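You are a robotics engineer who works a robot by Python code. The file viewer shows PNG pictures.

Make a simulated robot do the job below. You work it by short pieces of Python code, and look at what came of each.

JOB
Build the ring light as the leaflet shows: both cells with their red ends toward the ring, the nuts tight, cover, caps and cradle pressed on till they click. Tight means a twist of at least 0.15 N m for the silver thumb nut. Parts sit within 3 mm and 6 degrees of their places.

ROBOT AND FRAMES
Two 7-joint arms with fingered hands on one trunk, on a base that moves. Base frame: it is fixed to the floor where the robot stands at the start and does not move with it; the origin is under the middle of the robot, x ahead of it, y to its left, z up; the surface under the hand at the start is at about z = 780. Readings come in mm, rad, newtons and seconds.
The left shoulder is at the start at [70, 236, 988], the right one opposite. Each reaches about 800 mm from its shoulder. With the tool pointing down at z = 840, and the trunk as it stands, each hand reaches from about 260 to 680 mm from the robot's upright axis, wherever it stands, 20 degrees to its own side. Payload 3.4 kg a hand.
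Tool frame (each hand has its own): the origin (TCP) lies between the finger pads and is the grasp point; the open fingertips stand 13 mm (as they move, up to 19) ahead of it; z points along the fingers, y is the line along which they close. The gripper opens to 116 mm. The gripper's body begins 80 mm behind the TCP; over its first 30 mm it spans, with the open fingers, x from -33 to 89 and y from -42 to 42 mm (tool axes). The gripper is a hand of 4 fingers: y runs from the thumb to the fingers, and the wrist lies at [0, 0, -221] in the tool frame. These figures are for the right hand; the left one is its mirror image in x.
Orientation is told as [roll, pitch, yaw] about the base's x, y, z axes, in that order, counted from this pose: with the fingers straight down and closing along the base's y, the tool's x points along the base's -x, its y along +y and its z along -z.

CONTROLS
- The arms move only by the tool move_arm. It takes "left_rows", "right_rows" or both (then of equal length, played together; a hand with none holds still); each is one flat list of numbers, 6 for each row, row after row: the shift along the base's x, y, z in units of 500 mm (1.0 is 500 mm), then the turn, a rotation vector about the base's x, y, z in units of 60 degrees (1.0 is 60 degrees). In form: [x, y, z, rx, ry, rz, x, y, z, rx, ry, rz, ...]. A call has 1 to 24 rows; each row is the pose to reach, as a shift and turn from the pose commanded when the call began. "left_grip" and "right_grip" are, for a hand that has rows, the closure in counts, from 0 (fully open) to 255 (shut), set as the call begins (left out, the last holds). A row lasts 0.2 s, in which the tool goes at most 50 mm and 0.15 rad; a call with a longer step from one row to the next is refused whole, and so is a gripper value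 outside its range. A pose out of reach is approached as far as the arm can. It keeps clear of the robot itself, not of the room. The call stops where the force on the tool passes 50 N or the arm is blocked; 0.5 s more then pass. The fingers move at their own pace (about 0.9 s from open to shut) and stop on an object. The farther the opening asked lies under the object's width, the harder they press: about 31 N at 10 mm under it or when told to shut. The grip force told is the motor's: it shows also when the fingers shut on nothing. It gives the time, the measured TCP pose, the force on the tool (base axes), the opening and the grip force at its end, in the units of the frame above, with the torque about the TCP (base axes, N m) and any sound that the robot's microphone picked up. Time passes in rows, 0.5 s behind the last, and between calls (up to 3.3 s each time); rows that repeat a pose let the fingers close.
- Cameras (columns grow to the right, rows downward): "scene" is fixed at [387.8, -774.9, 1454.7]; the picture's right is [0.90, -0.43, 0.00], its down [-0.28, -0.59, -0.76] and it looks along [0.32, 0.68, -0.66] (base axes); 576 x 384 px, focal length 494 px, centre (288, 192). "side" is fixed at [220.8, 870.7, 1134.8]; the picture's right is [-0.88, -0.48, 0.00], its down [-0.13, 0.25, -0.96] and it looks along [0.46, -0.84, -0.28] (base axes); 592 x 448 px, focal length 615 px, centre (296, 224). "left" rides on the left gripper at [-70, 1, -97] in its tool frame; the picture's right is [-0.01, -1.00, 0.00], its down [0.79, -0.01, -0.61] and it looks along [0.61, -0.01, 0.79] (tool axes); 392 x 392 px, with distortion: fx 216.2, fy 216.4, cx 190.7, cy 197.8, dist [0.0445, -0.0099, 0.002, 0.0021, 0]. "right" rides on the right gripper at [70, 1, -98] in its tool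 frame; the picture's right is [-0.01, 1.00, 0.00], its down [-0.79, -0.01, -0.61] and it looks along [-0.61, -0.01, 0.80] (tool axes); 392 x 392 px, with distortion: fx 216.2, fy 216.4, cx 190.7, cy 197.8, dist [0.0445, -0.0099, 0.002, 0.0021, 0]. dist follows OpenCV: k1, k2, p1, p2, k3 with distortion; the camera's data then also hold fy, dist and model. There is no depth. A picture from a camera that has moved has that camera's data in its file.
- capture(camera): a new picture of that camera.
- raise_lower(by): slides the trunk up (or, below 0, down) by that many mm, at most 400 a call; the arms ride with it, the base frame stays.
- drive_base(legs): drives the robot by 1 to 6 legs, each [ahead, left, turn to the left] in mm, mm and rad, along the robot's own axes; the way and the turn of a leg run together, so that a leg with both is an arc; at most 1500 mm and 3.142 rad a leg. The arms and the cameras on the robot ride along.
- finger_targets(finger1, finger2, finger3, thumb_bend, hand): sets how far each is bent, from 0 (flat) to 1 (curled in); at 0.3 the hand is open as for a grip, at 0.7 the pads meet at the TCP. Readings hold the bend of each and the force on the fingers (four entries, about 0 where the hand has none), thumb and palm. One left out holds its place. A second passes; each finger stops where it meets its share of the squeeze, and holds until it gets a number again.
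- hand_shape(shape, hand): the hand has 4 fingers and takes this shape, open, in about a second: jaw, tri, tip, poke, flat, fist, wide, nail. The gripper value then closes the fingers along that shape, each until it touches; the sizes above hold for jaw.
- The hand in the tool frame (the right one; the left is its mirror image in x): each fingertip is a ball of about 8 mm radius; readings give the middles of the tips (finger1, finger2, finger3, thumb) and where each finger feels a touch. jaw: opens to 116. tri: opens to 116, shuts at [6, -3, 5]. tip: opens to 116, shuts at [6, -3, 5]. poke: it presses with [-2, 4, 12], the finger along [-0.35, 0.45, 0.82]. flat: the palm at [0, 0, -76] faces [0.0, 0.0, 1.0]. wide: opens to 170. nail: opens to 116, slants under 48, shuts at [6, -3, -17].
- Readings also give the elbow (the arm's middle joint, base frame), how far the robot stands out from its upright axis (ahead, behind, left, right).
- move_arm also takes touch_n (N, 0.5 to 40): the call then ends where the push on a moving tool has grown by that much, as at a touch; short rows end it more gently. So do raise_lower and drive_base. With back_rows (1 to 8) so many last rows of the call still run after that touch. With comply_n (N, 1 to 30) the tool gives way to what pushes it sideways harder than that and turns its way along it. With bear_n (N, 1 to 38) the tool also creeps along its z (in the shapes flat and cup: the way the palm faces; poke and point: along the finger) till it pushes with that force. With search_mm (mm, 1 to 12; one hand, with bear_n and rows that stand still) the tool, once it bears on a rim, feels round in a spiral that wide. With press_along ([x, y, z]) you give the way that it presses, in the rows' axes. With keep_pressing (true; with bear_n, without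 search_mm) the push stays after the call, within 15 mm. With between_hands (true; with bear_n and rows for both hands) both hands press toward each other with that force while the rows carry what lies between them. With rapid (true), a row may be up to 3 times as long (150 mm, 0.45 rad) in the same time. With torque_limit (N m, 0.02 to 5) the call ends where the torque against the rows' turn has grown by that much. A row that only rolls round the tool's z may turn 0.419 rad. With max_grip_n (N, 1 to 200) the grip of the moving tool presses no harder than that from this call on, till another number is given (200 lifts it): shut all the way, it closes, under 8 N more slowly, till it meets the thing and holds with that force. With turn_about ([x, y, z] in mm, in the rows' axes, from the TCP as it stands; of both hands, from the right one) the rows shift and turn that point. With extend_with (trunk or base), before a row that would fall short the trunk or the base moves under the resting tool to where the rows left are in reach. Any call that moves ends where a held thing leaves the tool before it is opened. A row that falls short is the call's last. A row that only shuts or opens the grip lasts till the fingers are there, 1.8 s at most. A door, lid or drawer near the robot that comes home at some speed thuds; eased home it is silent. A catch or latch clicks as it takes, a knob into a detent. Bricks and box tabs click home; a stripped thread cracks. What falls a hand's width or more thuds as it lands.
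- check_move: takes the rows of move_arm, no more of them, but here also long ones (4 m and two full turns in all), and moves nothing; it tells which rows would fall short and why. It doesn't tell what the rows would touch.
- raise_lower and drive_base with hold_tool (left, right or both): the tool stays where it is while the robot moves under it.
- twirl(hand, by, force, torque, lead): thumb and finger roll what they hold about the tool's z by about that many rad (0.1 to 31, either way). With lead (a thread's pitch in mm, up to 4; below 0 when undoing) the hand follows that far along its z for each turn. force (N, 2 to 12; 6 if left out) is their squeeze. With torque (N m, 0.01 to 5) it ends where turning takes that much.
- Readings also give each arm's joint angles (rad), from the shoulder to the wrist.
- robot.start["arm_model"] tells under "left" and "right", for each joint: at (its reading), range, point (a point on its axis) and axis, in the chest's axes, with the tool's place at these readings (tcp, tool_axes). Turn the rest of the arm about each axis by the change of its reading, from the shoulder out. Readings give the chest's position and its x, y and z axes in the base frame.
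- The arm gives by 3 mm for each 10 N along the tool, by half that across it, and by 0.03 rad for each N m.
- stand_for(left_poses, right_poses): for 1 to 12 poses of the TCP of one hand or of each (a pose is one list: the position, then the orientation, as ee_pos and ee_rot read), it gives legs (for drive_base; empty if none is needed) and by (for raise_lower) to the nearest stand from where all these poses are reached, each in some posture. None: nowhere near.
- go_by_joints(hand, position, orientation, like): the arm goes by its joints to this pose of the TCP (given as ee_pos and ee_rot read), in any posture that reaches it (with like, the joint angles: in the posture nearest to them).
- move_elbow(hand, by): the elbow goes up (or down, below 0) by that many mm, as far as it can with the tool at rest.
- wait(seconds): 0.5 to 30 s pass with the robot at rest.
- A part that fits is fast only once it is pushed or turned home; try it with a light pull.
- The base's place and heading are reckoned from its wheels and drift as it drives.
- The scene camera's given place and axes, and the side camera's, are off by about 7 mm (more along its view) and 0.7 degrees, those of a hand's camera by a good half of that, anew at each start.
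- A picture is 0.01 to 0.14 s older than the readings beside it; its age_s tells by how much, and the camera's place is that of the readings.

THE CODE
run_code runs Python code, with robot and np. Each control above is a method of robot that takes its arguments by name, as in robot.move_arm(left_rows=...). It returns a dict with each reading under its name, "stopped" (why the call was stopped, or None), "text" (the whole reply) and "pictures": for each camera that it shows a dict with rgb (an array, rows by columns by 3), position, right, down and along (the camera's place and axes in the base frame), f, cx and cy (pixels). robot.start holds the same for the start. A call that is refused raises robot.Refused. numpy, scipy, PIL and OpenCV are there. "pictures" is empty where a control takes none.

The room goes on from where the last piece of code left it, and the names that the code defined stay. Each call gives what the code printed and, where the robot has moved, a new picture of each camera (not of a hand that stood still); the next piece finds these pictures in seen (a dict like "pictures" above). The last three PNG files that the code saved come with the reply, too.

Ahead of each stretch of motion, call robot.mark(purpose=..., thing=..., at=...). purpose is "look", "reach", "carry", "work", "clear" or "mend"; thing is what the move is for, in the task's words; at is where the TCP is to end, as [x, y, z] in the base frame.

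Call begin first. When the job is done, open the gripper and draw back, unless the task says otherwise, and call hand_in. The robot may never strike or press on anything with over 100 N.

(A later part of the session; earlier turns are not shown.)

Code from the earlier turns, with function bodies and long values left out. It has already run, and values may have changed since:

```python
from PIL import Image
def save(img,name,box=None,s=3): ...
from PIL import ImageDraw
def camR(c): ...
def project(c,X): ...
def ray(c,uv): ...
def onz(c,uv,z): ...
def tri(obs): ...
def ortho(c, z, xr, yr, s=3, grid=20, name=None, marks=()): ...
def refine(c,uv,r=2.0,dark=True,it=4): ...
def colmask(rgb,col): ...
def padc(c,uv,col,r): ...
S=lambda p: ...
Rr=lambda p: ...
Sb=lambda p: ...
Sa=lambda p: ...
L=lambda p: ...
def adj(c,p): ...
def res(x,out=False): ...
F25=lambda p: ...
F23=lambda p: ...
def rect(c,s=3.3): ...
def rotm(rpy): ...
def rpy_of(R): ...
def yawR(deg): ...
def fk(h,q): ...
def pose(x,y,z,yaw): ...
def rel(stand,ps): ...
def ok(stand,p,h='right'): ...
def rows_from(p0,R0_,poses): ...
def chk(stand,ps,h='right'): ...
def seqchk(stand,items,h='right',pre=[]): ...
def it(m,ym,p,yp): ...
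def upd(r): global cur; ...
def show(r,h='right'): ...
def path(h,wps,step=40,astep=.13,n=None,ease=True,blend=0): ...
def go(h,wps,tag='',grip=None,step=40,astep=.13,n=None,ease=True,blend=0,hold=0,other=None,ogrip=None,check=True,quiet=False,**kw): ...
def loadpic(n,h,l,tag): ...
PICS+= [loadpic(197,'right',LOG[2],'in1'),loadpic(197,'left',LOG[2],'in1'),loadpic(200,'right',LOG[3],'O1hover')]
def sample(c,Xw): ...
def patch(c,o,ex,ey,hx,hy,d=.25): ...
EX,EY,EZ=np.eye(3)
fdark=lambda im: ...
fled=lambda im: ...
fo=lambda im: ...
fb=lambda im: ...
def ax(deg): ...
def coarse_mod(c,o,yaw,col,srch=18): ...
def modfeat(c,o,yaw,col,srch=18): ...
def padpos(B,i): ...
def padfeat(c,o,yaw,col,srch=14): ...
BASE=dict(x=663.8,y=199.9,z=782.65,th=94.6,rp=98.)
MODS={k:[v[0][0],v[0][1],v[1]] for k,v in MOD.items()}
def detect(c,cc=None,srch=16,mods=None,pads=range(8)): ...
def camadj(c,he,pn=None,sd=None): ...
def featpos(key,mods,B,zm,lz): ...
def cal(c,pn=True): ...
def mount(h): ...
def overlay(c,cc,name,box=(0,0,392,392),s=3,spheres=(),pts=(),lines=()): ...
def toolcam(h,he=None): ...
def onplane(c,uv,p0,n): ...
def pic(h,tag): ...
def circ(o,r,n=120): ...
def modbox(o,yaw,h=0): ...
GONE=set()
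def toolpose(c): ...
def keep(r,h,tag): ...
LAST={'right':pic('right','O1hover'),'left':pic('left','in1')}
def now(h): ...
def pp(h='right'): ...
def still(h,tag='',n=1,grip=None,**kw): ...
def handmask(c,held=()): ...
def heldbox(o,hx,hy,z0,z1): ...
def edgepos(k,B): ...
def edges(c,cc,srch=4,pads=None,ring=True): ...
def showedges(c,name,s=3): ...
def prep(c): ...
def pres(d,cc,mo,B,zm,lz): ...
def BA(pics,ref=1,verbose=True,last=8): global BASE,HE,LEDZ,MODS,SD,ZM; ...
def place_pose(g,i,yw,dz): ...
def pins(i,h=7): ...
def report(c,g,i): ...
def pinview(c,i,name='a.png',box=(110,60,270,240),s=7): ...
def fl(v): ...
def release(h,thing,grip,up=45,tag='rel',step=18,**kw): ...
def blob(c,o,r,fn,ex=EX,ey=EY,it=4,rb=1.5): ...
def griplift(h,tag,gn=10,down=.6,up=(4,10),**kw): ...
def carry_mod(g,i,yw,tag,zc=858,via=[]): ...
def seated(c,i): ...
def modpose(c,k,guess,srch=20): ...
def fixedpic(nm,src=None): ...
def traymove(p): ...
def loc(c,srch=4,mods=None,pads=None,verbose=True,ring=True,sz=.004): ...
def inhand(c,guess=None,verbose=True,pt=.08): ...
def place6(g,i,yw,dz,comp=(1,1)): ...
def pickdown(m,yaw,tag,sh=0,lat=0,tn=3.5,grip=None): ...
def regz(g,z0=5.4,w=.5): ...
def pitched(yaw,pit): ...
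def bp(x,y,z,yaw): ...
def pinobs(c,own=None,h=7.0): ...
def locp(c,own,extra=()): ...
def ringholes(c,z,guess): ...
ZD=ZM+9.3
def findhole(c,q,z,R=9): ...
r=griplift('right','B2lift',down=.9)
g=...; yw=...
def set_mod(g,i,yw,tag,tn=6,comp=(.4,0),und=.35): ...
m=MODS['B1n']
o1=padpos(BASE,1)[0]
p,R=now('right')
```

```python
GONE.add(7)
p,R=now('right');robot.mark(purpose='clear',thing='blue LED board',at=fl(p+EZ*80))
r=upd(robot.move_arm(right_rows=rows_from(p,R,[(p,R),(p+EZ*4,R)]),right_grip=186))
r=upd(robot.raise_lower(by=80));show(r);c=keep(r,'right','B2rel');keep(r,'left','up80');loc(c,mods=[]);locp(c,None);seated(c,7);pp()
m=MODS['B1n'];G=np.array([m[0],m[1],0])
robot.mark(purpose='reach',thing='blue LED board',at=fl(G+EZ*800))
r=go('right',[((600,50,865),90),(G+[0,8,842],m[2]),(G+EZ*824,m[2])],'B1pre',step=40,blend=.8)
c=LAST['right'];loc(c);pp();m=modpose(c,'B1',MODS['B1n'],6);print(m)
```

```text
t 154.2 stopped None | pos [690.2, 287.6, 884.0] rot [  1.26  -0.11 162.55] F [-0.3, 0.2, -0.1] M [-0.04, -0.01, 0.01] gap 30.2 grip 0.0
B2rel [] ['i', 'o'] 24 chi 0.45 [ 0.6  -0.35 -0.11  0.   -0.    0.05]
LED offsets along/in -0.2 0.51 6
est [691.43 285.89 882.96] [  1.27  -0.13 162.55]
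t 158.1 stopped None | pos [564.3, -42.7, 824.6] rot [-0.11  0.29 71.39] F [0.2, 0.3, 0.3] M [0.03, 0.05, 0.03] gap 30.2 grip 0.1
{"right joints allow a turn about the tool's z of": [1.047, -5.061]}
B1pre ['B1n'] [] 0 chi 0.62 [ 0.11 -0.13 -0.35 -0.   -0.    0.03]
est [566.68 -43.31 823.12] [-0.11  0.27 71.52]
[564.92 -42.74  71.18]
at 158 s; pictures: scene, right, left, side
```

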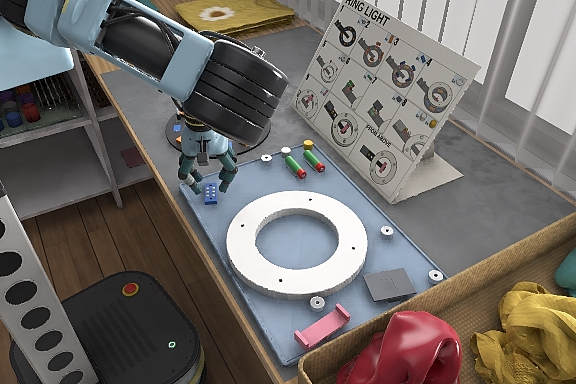

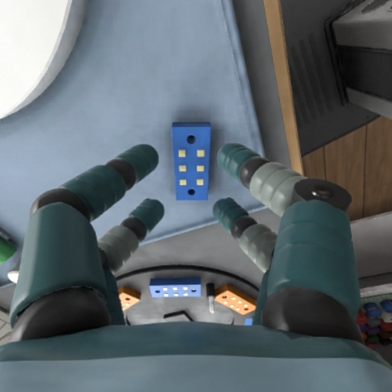

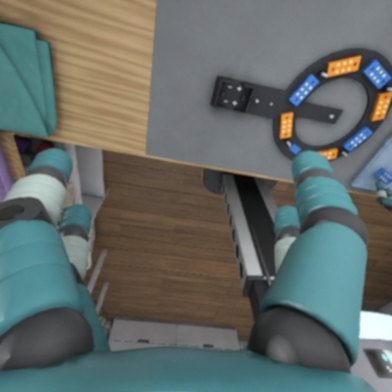

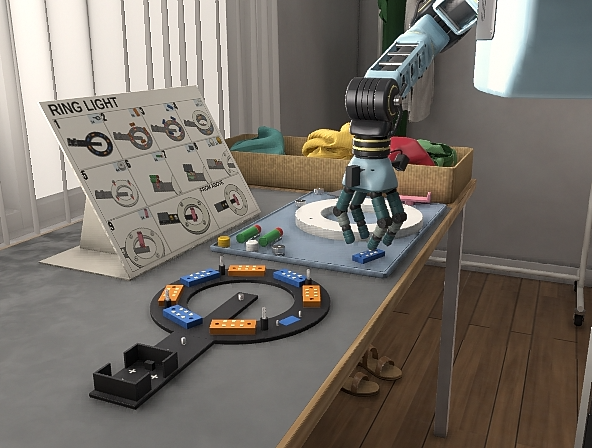

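```python
g=pickdown(m,m[2],'B1',sh=1)
if g[2]<6.4:
    GONE.add('B1n');robot.mark(purpose='carry',thing='blue LED board',at=fl(padpos(BASE,1)[0]+EZ*13))
    r=griplift('right','B1lift',down=1.1);g=inhand(LAST['right'],g)
    if abs(np.degrees(g[3]))<5 and r['right_finger_gap']>19:
        yw=padpos(BASE,1)[1]-180;print(yw)
        g=carry_mod(g,1,yw,'B1low',zc=852);c=LAST['right'];locp(c,1);report(c,g,1)
```

```text
t 160.3 stopped stopped in row 7 (right hand): the force on the tool changed by as much as was asked; the commanded pose now lies on the row's line, as far along as the tool got | pos [562.3, -41.1, 802.6] rot [-0.29  0.23 70.99] F [0.4, 0.6, 1.2] M [0.01, -0.02, 0.0] gap 31.4 grip 0.1
[[18.2, 23.9, 5.2], [-18.4, 23.1, 4.4], [-18.2, -23.0, 4.9], [18.9, -23.8, 4.9]] [None, None, [-19.2, -25.0, 13.8], None]
B1down ['B1n'] [] 0 chi 0.76 [-0.48 -1.   -0.94 -0.01  0.    0.04]
est [564.04 -41.23 800.19] [-0.29  0.23 70.95]
inhand [ 0.91 -1.31  5.17] [ 0.07 -0.51 -0.18] n 8 rms 0.07 score 0.89
t 161.8 stopped None | pos [562.7, -40.0, 811.8] rot [-0.17  0.23 70.99] F [0.0, 0.3, -0.6] M [0.03, 0.0, 0.0] gap 20.4 grip 9.7
[[19.0, 17.7, 4.4], [-19.3, 17.7, 3.7], [-19.6, -17.2, 4.0], [18.9, -16.1, 4.0]] [[19.2, 12.3, 5.3], [-17.9, 12.2, 5.0], [-19.7, -12.4, 4.6], [18.9, -10.9, 4.3]]
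inhand [0.08 0.37 5.83] [ 2.65 -0.81  1.08] n 8 rms 0.12 score 0.84
71.84925772836331
t 165.4 stopped None | pos [568.9, 224.3, 811.2] rot [-0.29 -0.06 72.82] F [0.0, 0.5, 0.3] M [0.0, 0.02, 0.04] gap 20.4 grip 10.0
{'right_touch': [[18.9, 12.8, 5.7], [-19.4, 12.0, 5.7], [-18.9, -12.0, 3.6], [18.5, -10.8, 3.4]], "right joints allow a turn about the tool's z of": [1.396, -5.236]}
inhand [-0.02  0.28  6.32] [ 3.93 -1.09  0.74] n 8 rms 0.12 score 0.84
B1low [] ['i', 'o'] 23 chi 0.26 [ 0.31  0.39  0.26  0.01 -0.    0.02]
est [570.79 223.65 810.37] [-0.15  0.08 72.95]
board vs pad: along -0.40 inward 0.19 bottom above plate 11.92 yaw 0.40 tilt [-1.03 -4.07]
pin 2 [-0.69 -1.16]
with pins [ 0.25  0.96  0.12  0.01  0.01 -0.22]
board vs pad: along -0.93 inward 0.25 bottom above plate 11.77 yaw 0.17 tilt [-1.04 -4.06]
at 165 s; pictures: scene, right, side, a.png, b.png
```

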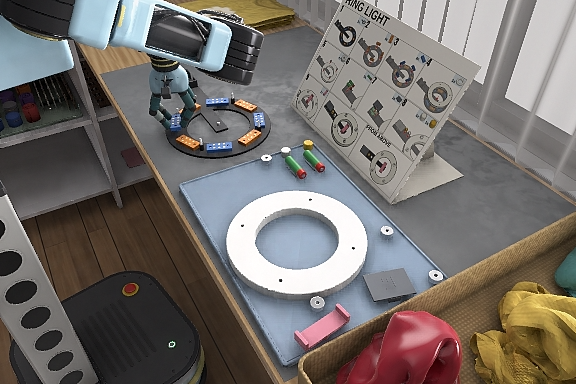

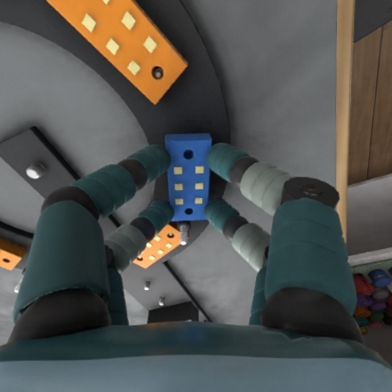

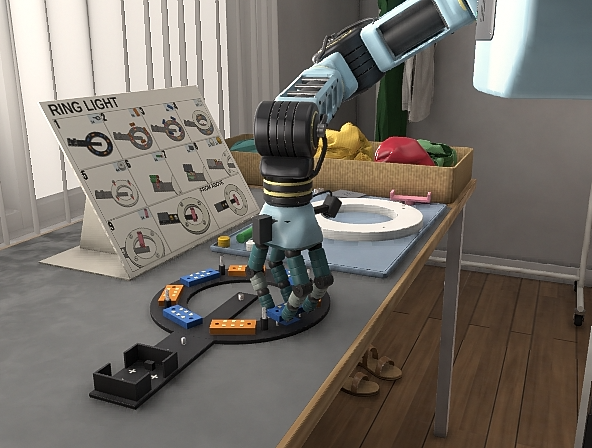

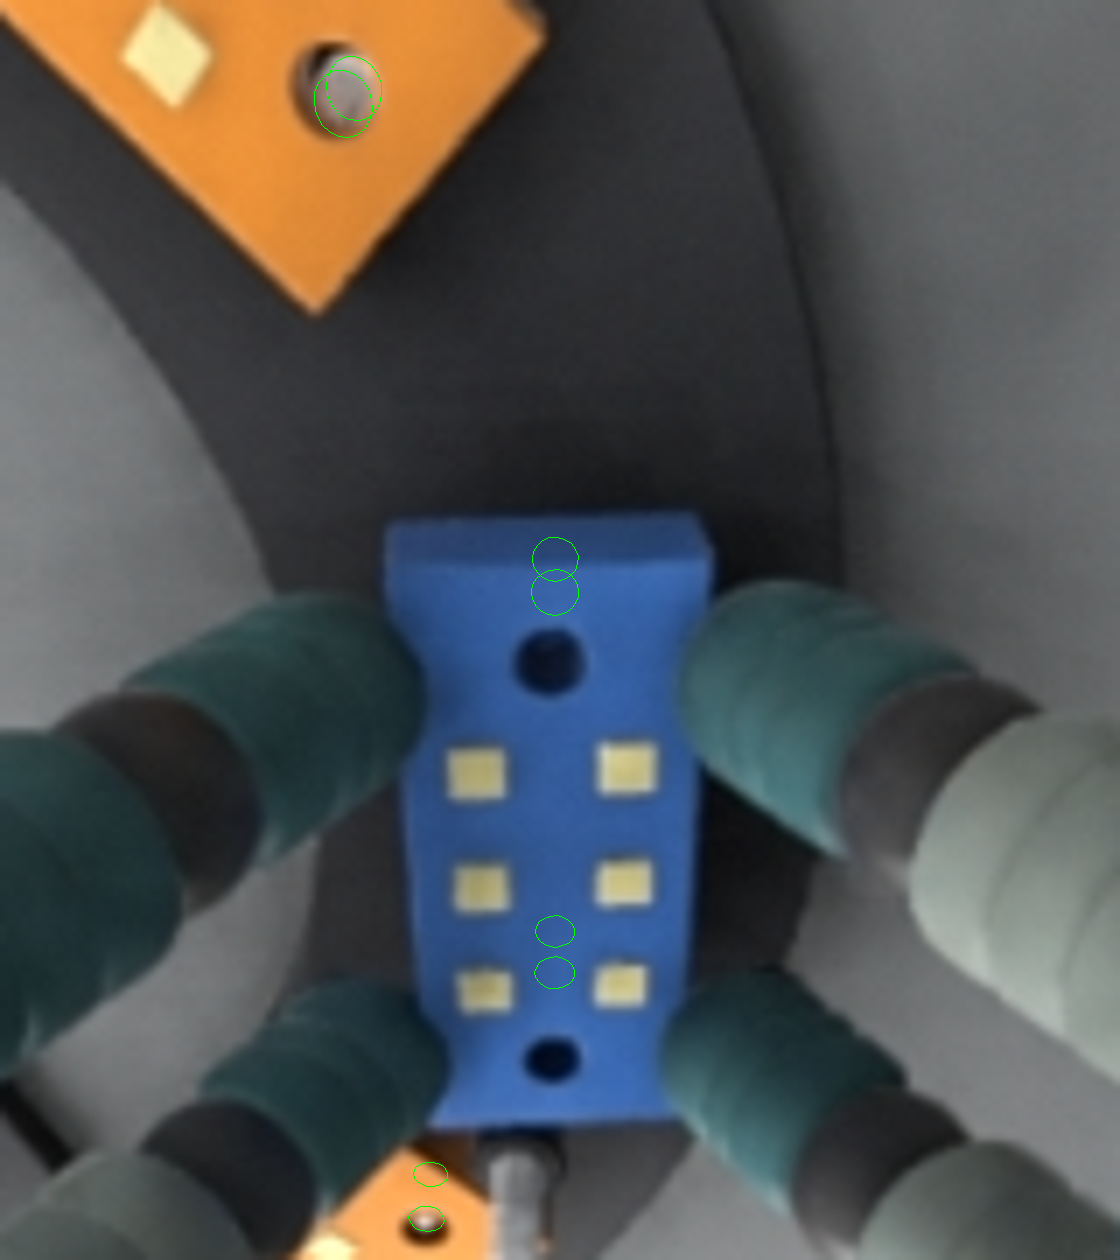

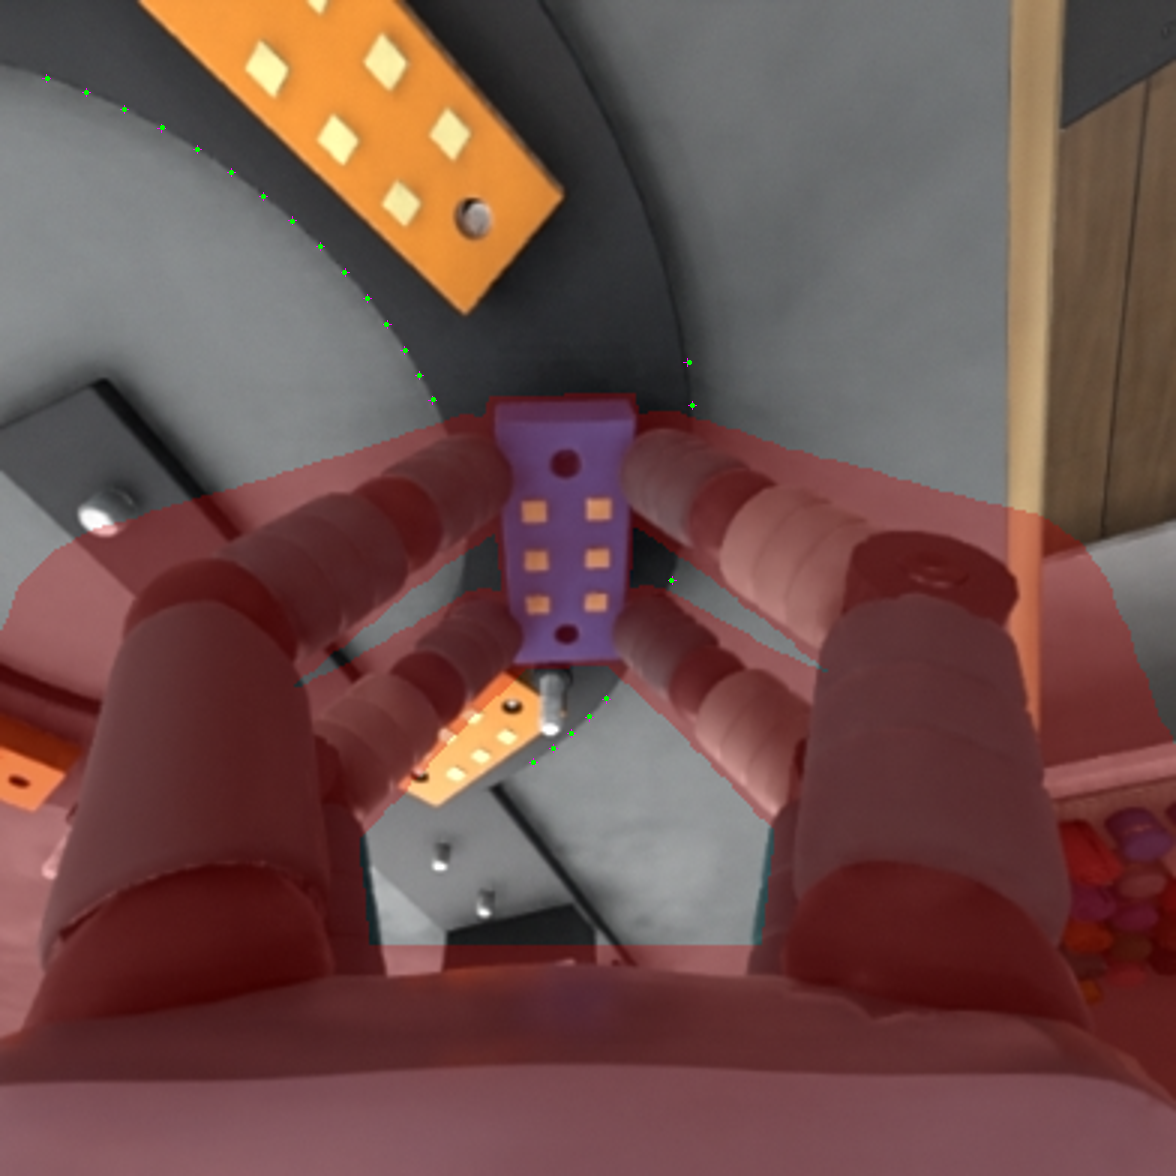

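```python
import inspect
loc(LAST['right']);report(LAST['right'],g,1)
pinview(LAST['right'],1)
```

```text
B1low [] ['i', 'o'] 23 chi 0.26 [ 0.31  0.39  0.26  0.01 -0.    0.02]
board vs pad: along -0.40 inward 0.19 bottom above plate 11.92 yaw 0.40 tilt [-1.03 -4.07]
at 165 s; pictures: a.png
```

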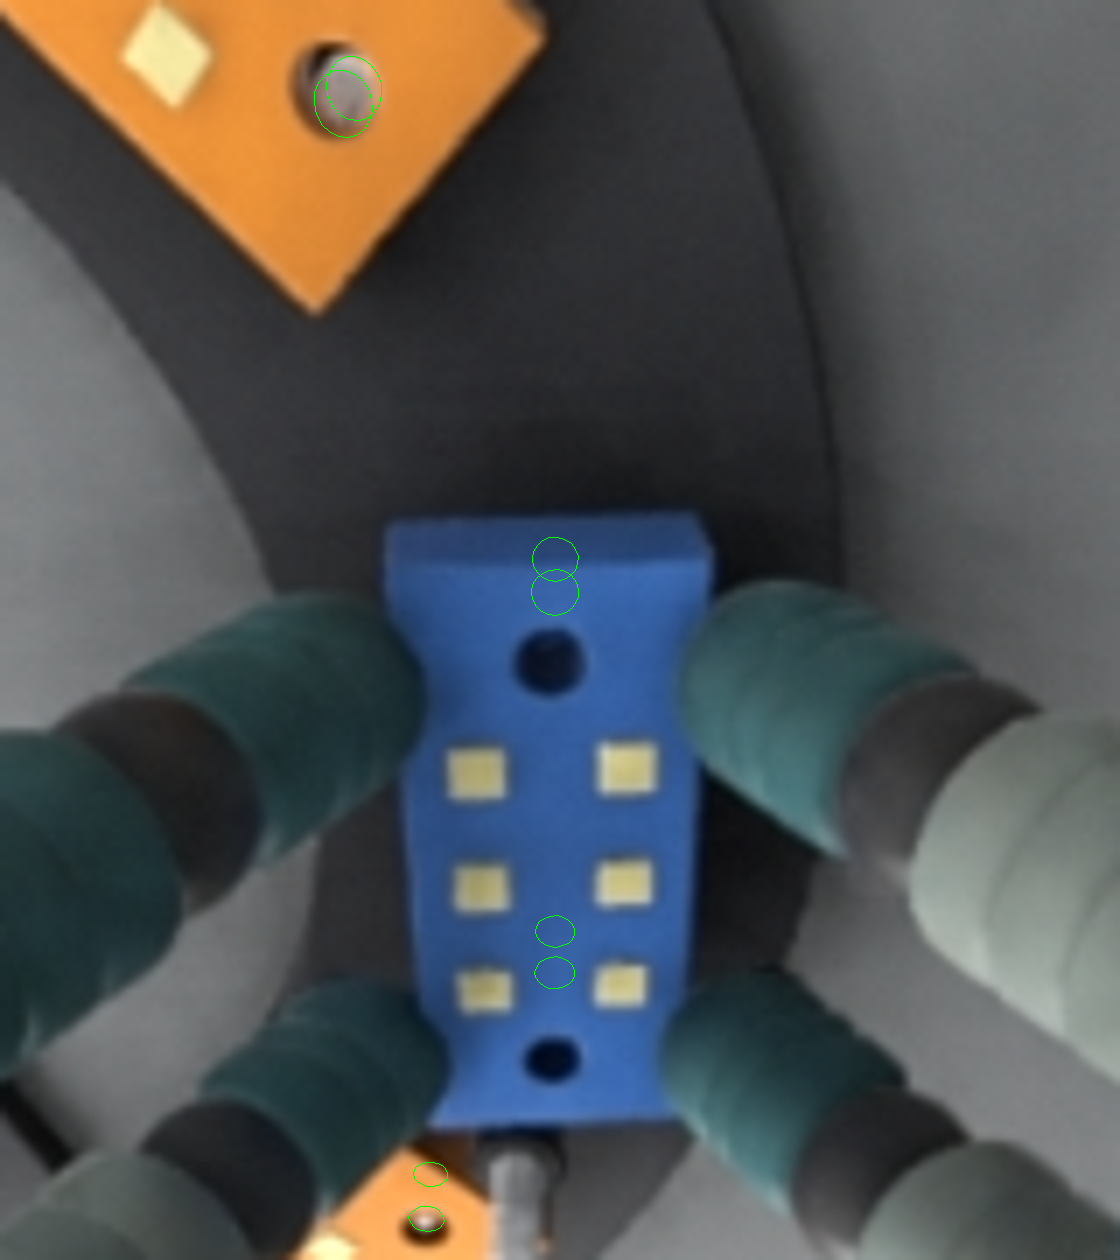

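```python
LAST['right']['pn'][:3]+=0
tp,tR=place6(g,1,yw,0,(.4,0))
robot.mark(purpose='carry',thing='blue LED board',at=fl(tp))
set_mod(g,1,yw,'B1set',comp=(.55,0))
```

```text
t 167.6 stopped stopped in row 8 (right hand): the force on the tool changed by as much as was asked; the commanded pose now lies on the row's line, as far along as the tool got | pos [569.9, 223.7, 801.0] rot [ 2.35 -0.23 72.25] F [0.2, 0.3, 2.1] M [0.02, -0.01, -0.03] gap 20.5 grip 10.0
{'right_touch': [[19.5, 12.3, 6.7], [-19.0, 11.6, 5.5], [-19.5, -12.1, 4.6], [18.9, -11.6, 4.9]], "right joints allow a turn about the tool's z of": [1.396, -5.236], 'stopped in row 8 (right hand)': "the force on the tool changed by as much as was asked; the commanded pose now lies on the row's line, as far along as the tool got"}
B1set [] ['i', 'o'] 20 chi 0.40 [-0.24  0.04  0.54  0.01 -0.    0.  ]
pin 2 [-0.81 -1.11]
with pins [-0.25  0.53  0.32  0.02  0.01 -0.21]
est [571.15 223.35 799.23] [ 2.37 -0.13 72.19]
board vs pad: along -0.25 inward 0.36 bottom above plate 0.80 yaw -0.40 tilt [-1.22 -1.55]
at 168 s; pictures: scene, right, side, a.png
```

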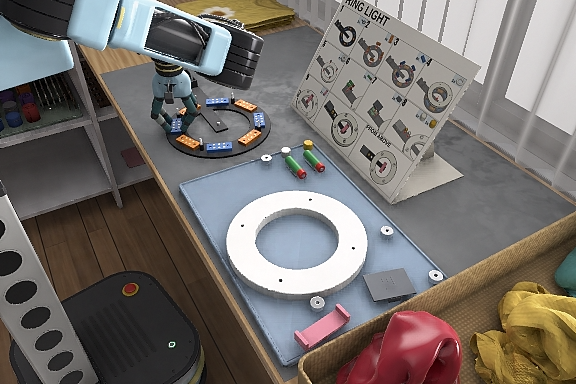

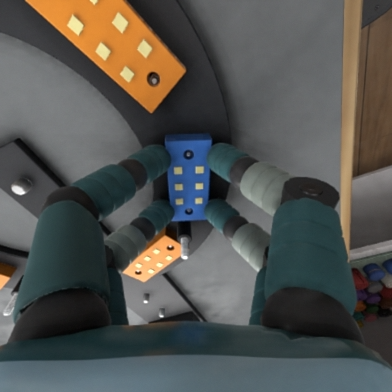

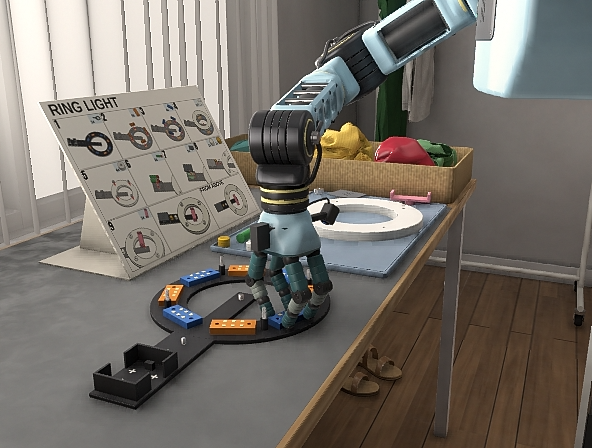

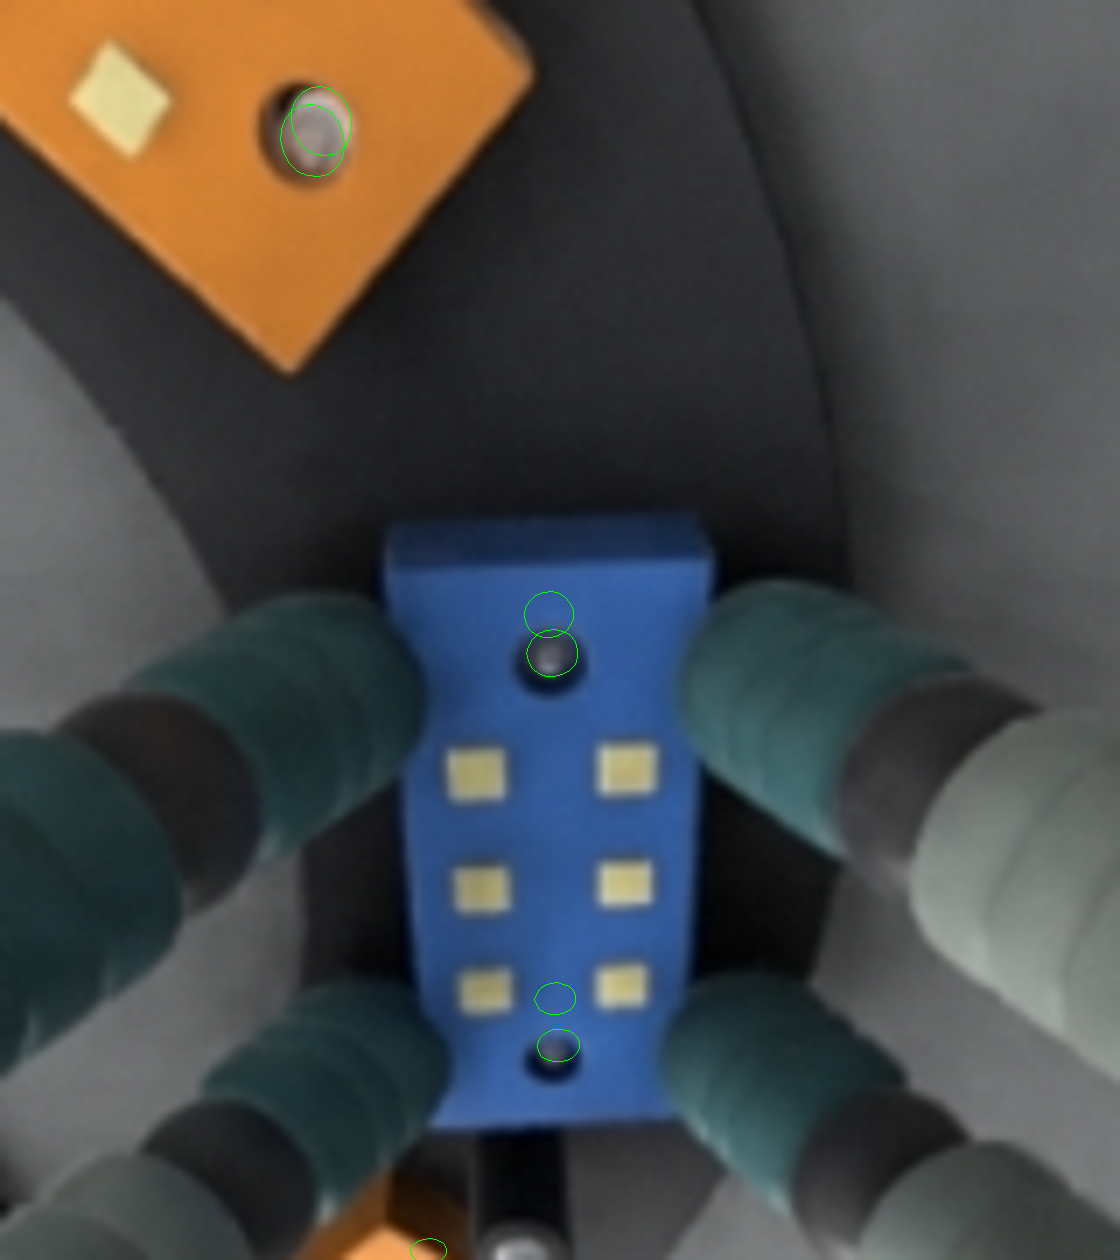

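```python
GONE.add(1)
release('right','blue LED board',186,55,'B1rel')
c=LAST['right'];loc(c);pp();seated(c,1);pinview(c,1,box=(60,0,330,300),s=4)
```

```text
t 169.9 stopped None | pos [568.8, 223.2, 854.9] rot [ 2.29 -0.11 72.25] F [0.5, -0.5, 0.1] M [-0.02, 0.0, -0.01] gap 31.3 grip 0.0
B1rel [] ['i', 'o'] 33 chi 0.42 [-0.93 -0.12  0.35  0.01  0.    0.01]
est [570.18 223.27 854.36] [ 2.35 -0.13 72.45]
LED offsets along/in -0.16 -0.44 6
at 170 s; pictures: scene, right, side, a.png
```

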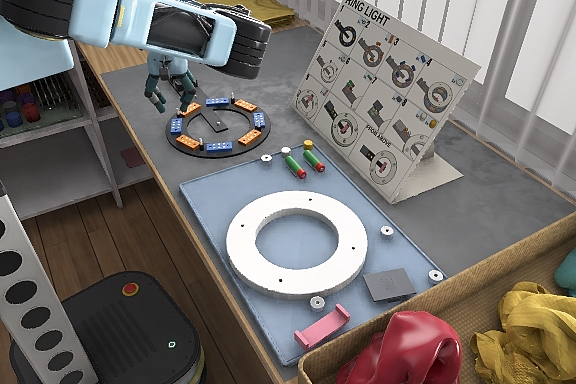

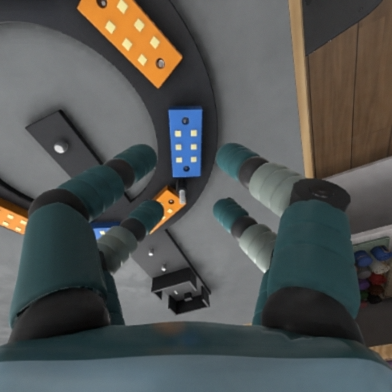

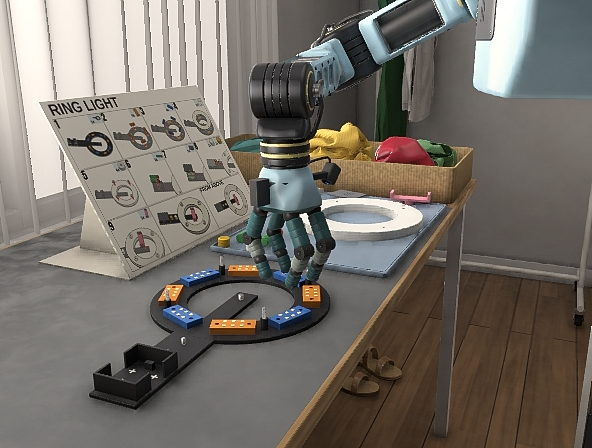

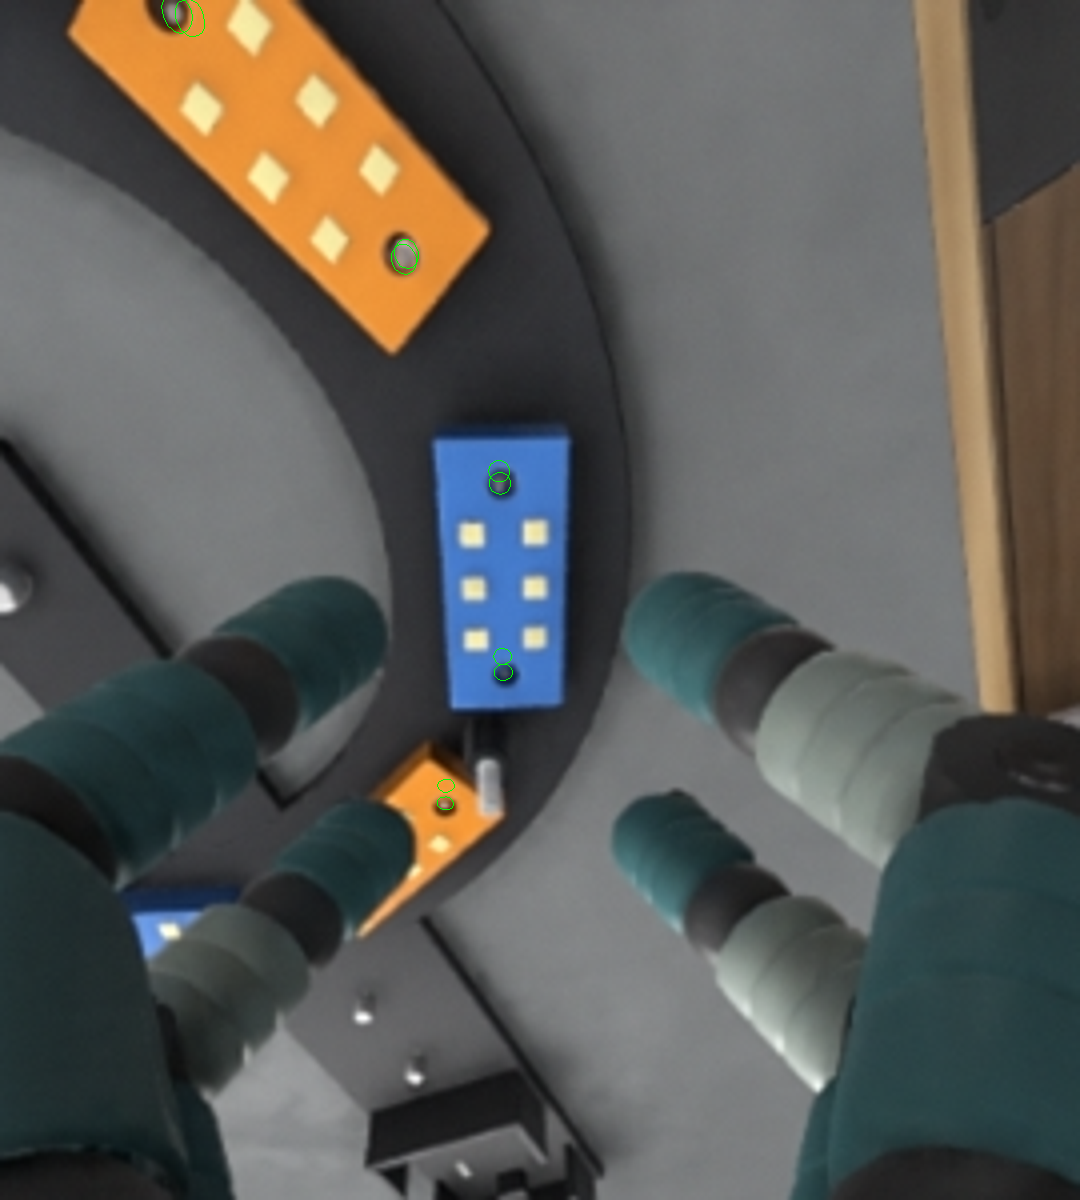

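```python
print(BASE)
def studs(R=101.8,da=0):
    return [np.array([BASE['x']+R*np.cos(np.radians(BASE['th']+45+da+90*k)),BASE['y']+R*np.sin(np.radians(BASE['th']+45+da+90*k)),BASE['z']]) for k in range(4)] if isinstance(BASE,dict) else None
print([(i,c['tag']) for i,c in enumerate(PICS)])
```

```text
{'x': 663.308034480379, 'y': 192.5705710479508, 'z': 784.890358229355, 'th': 94.34925772836331, 'rp': 98.05464308496677, 'pa': 13.07756363288085, 'pb': 8.14968034582283, 'ro': 125.02694272166622, 'ri': 74.92711886688421}
[(0, 'fixed'), (1, 'fixed'), (2, 'start'), (3, 'start'), (4, 'drive'), (5, 'drive'), (6, 'in1'), (7, 'in1'), (8, 'O1hover'), (9, 'O1pre'), (10, 'O1down'), (11, 'O1grip'), (12, 'O1over'), (13, 'O1low'), (14, 'O1set'), (15, 'O1press'), (16, 'O1rel'), (17, 'O2pre'), (18, 'O2down'), (19, 'O2down2'), (20, 'O2grip'), (21, 'O2lift'), (22, 'O2reset'), (23, 'O2open'), (24, 'O2down3'), (25, 'O2lift2'), (26, 'O2low'), (27, 'O2set'), (28, 'O2rel'), (29, 'O3pre'), (30, 'O3rake'), (31, 'O3rake2'), (32, 'O3down'), (33, 'O3down'), (34, 'O3lift'), (35, 'O3low'), (36, 'O3set'), (37, 'O3rel'), (38, 'tipshape'), (39, 'O4pre'), (40, 'O4spread'), (41, 'O4pre2'), (42, 'O4down'), (43, 'O4grip'), (44, 'O4lift'), (45, 'O4lift2'), (46, 'O4lift3'), (47, 'O4low'), (48, 'O4set'), (49, 'O4rel'), (50, 'B3pre'), (51, 'B3down'), (52, 'B3lift'), (53, 'B3low'), (54, 'B3set'), (55, 'B3rel'), (56, 'B4pre'), (57, 'B4push'), (58, 'B4pre2'), (59, 'B4down'), (60, 'B4lift'), (61, 'B4low'), (62, 'B4set'), (63, 'B4rel'), (64, 'B2pre'), (65, 'B2pre2'), (66, 'B2sweep'), (67, 'B2down'), (68, 'B2lift'), (69, 'B2low'), (70, 'B2set'), (71, 'B2rel'), (72, 'up80'), (73, 'B1pre'), (74, 'B1down'), (75, 'B1lift'), (76, 'B1low'), (77, 'B1set'), (78, 'B1rel')]
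at 170 s; pictures: none, as the robot has not moved
```

```python
def studs(R=101.8,da=0):
    return [np.array([BASE['x']+R*np.cos(np.radians(BASE['th']+45+da+90*k)),BASE['y']+R*np.sin(np.radians(BASE['th']+45+da+90*k)),BASE['z']]) for k in range(4)]
def crops(items,name,W=5,sz=300):
    n=len(items);Hh=(n+W-1)//W;I=Image.new('RGB',(W*sz,Hh*sz))
    for k,(im,lab) in enumerate(items):
        im=im.resize((sz,sz)) if im.size!=(sz,sz) else im
        ImageDraw.Draw(im).text((3,3),lab,fill=(255,255,0));I.paste(im,((k%W)*sz,(k//W)*sz))
    I.save(name)
def cropat(c,cc,q,rad,lines=(),pts=(),sz=300,gam=1):
    uv=project(cc,np.array(q));d=np.linalg.norm(q-cc['position']);hw=max(6,int(round(rad*cc['f']/d*1.15)))
    u,v=np.round(uv).astype(int);c2=c if gam==1 else dict(rgb=(255*(c['rgb']/255.)**gam).astype(np.uint8))
    return overlay(c2,cc,None,(u-hw,v-hw,u+hw,v+hw),sz/(2*hw),lines=lines,pts=pts)
cand=[]
for i,c in enumerate(PICS):
    if c['hand']!='right' or c['stand']!=1 or 'pn' not in c:continue
    cc=cal(c);M=handmask(c,c.get('held',()))
    for k,q in enumerate(studs()):
        uv=project(cc,np.array([q+EZ*5,q+EZ*30]));d=np.linalg.norm(q+EZ*20-cc['position'])
        if d<230 and ((q-cc['position'])@cc['along'])>20 and (uv>10).all() and (uv<380).all() and not M[uv[:,1].astype(int),uv[:,0].astype(int)].any():cand.append((k,d,i))
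cand.sort();print([(k,int(d),i) for k,d,i in cand])
items=[]
for k in range(4):
    for kk,d,i in [x for x in cand if x[0]==k][:5]:
        q=studs()[k];c=PICS[i]
        items.append((cropat(c,cal(c),q+EZ*17,22,[circ(q,4.5,20),circ(q+EZ*15,4.5,20),circ(q+EZ*30,2.5,20)],gam=.7),'%d %s'%(k,c['tag'])))
crops(items,'a.png')
```

```text
[(0, 109, 13), (0, 146, 77), (0, 146, 16), (0, 147, 12), (0, 187, 78), (1, 108, 35), (1, 145, 62), (1, 157, 37), (1, 179, 63), (2, 112, 53), (2, 121, 48), (2, 148, 55), (2, 161, 49), (3, 145, 27), (3, 181, 71), (3, 182, 28)]
at 170 s; pictures: a.png
```

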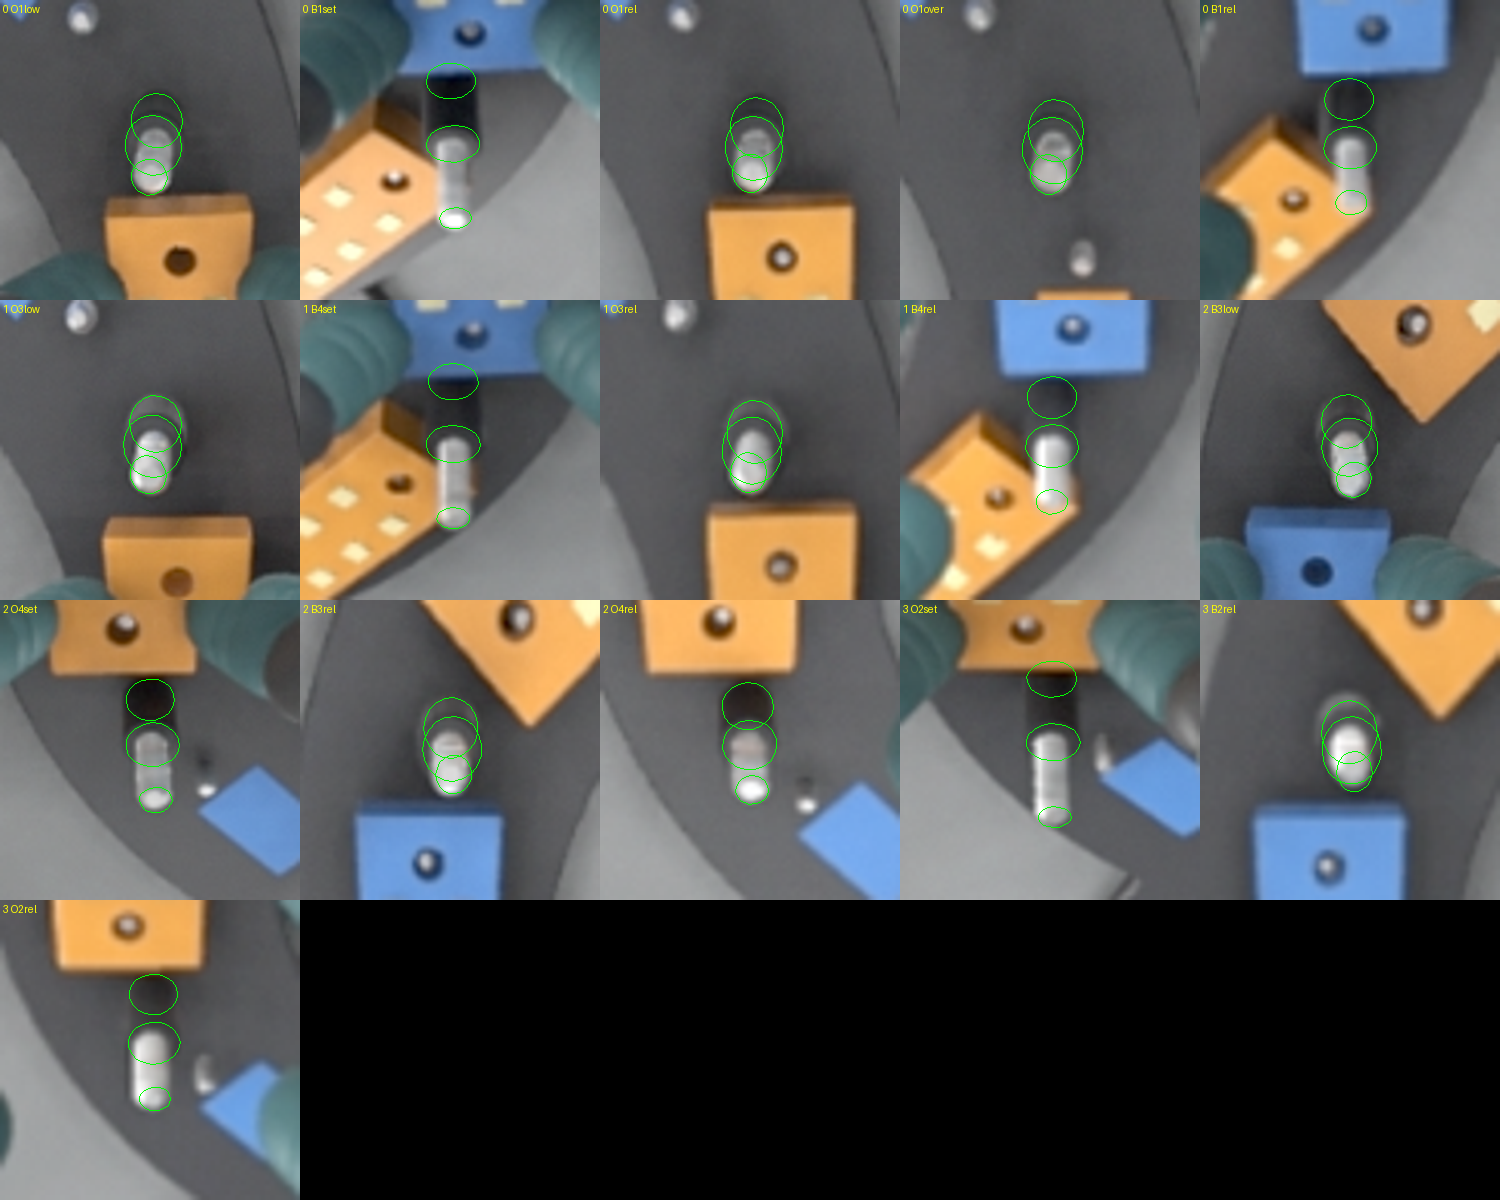

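```python
cs=fixedpic('scene');ccs=cal(cs)
H=[findhole(ccs,np.array(q,float),ZD) for q in [(585,-164),(729,-154),(738,-298),(594,-308)]]
print(np.array(H),np.mean(H,0))
items=[]
for i,c in enumerate(PICS):
    if c['hand']!='right' or c['stand']!=1 or i<57:continue
    cc=cal(c);M=handmask(c,c.get('held',()))
    for k,q in enumerate(H):
        uv=project(cc,q);d=np.linalg.norm(q-cc['position'])
        if d<260 and ((q-cc['position'])@cc['along'])>20 and (uv>10).all() and (uv<380).all() and not M[int(uv[1]),int(uv[0])]:
            items.append((cropat(c,cc,q,14,[circ(q,3.2,20)]),'%d %s %d'%(k,c['tag'],d)))
crops(items[:15],'a.png')
save(cs['rgb'],'b.png',(285,0,485,200),6)
```

```text
[[ 583.82 -166.56  804.64]
 [ 728.2  -157.09  804.64]
 [ 737.94 -300.76  804.64]
 [ 593.85 -310.34  804.64]] [ 660.95 -233.69  804.64]
at 170 s; pictures: a.png, b.png
```

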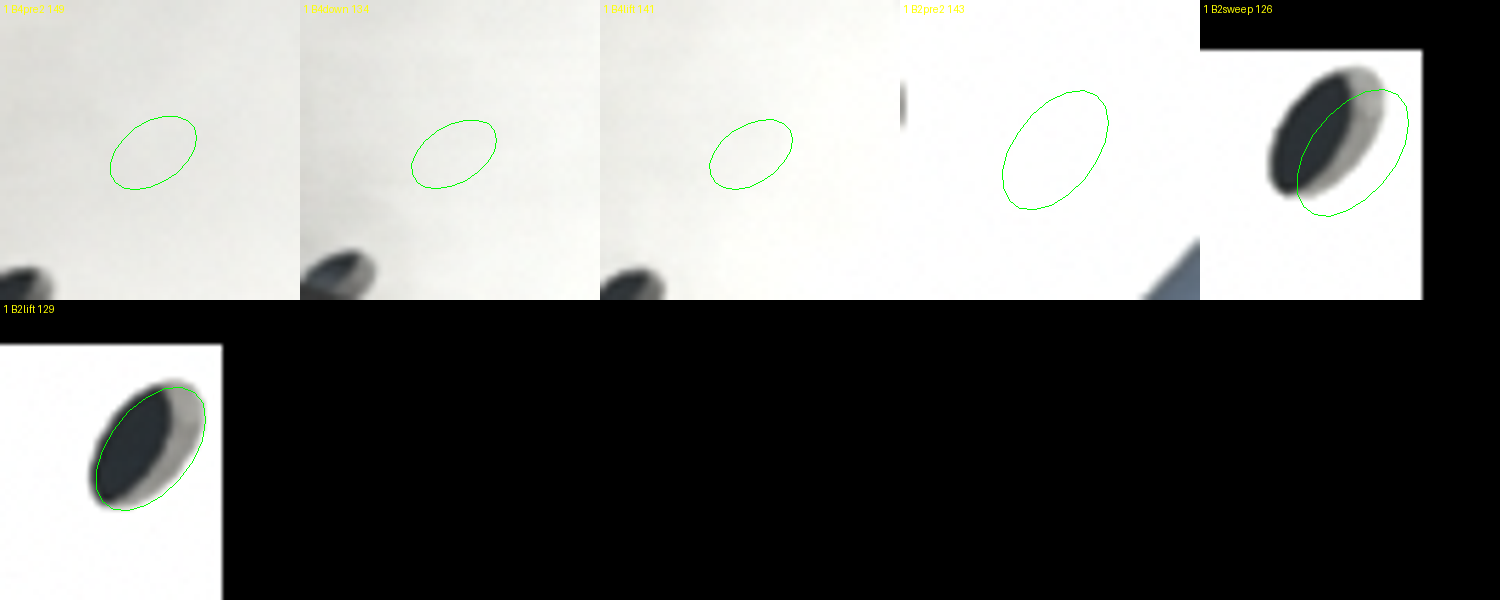

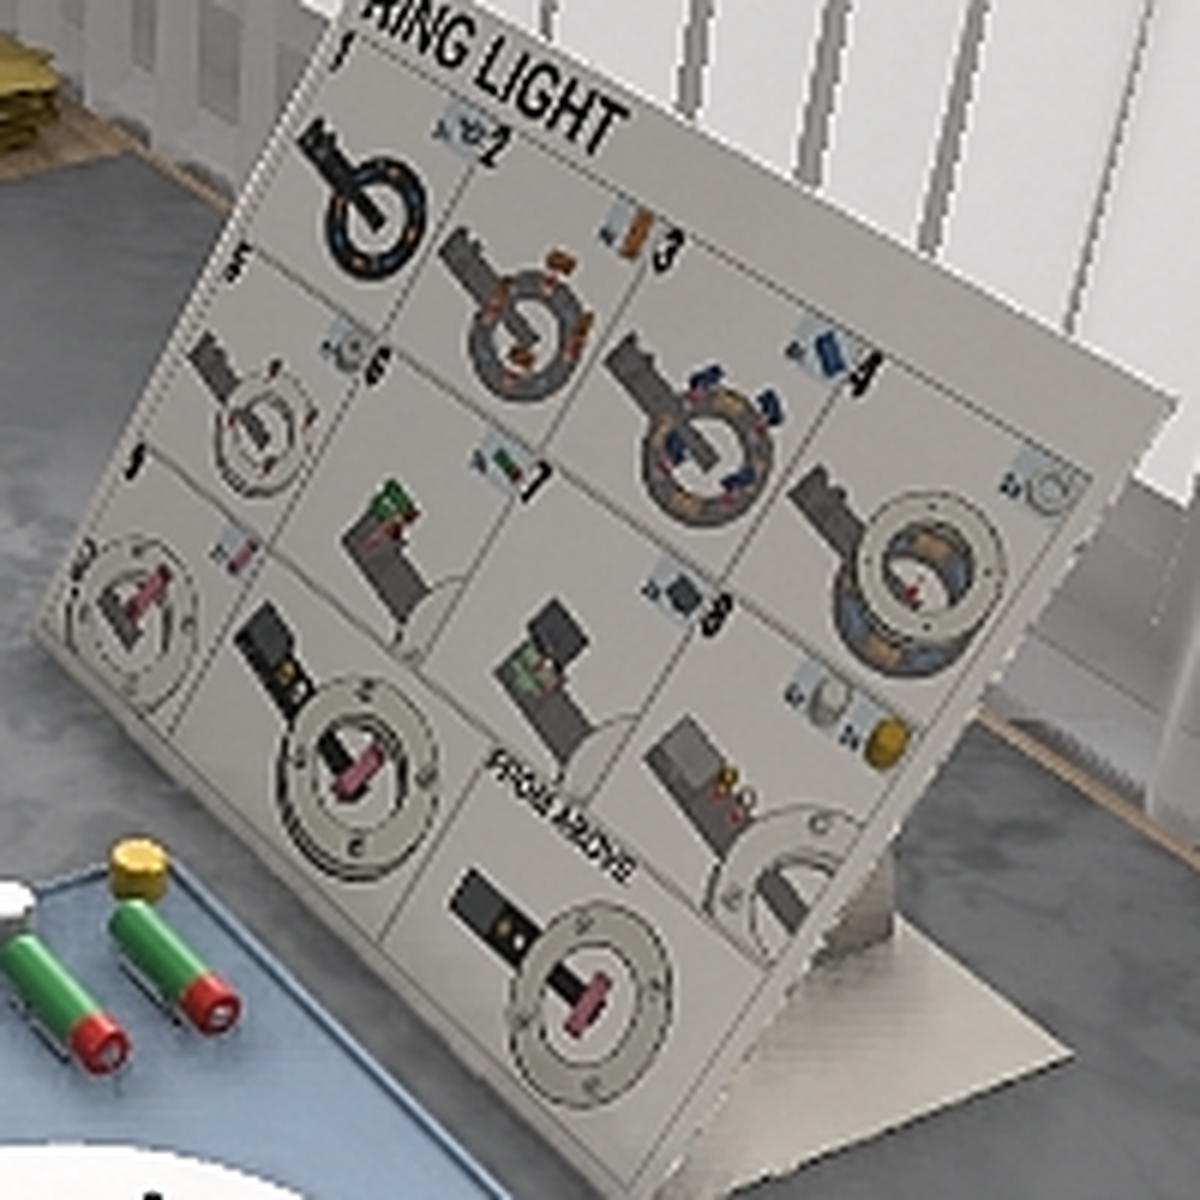

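```python
DC=np.mean(H,0);PHI=-4
G=DC*[1,1,0]+ax(PHI)[0]*98
robot.mark(purpose='reach',thing='diffuser ring',at=fl(G+EZ*802))
r=go('right',[((640,90,885),76),(G+EZ*870+[-10,40,0],PHI+90),(G+EZ*838,PHI+90)],'Dpre',grip=118,blend=1.2,step=45)
pp()
```

```text
t 173.8 stopped None | pos [757.0, -241.1, 838.8] rot [ 0.   -0.11 86.12] F [-0.4, -0.2, 0.3] M [-0.01, 0.02, -0.02] gap 62.5 grip 0.1
{"right joints allow a turn about the tool's z of": [2.443, -3.491]}
est [ 758.39 -242.    837.34] [-0.03 -0.11 86.2 ]
at 174 s; pictures: scene, right, side
```

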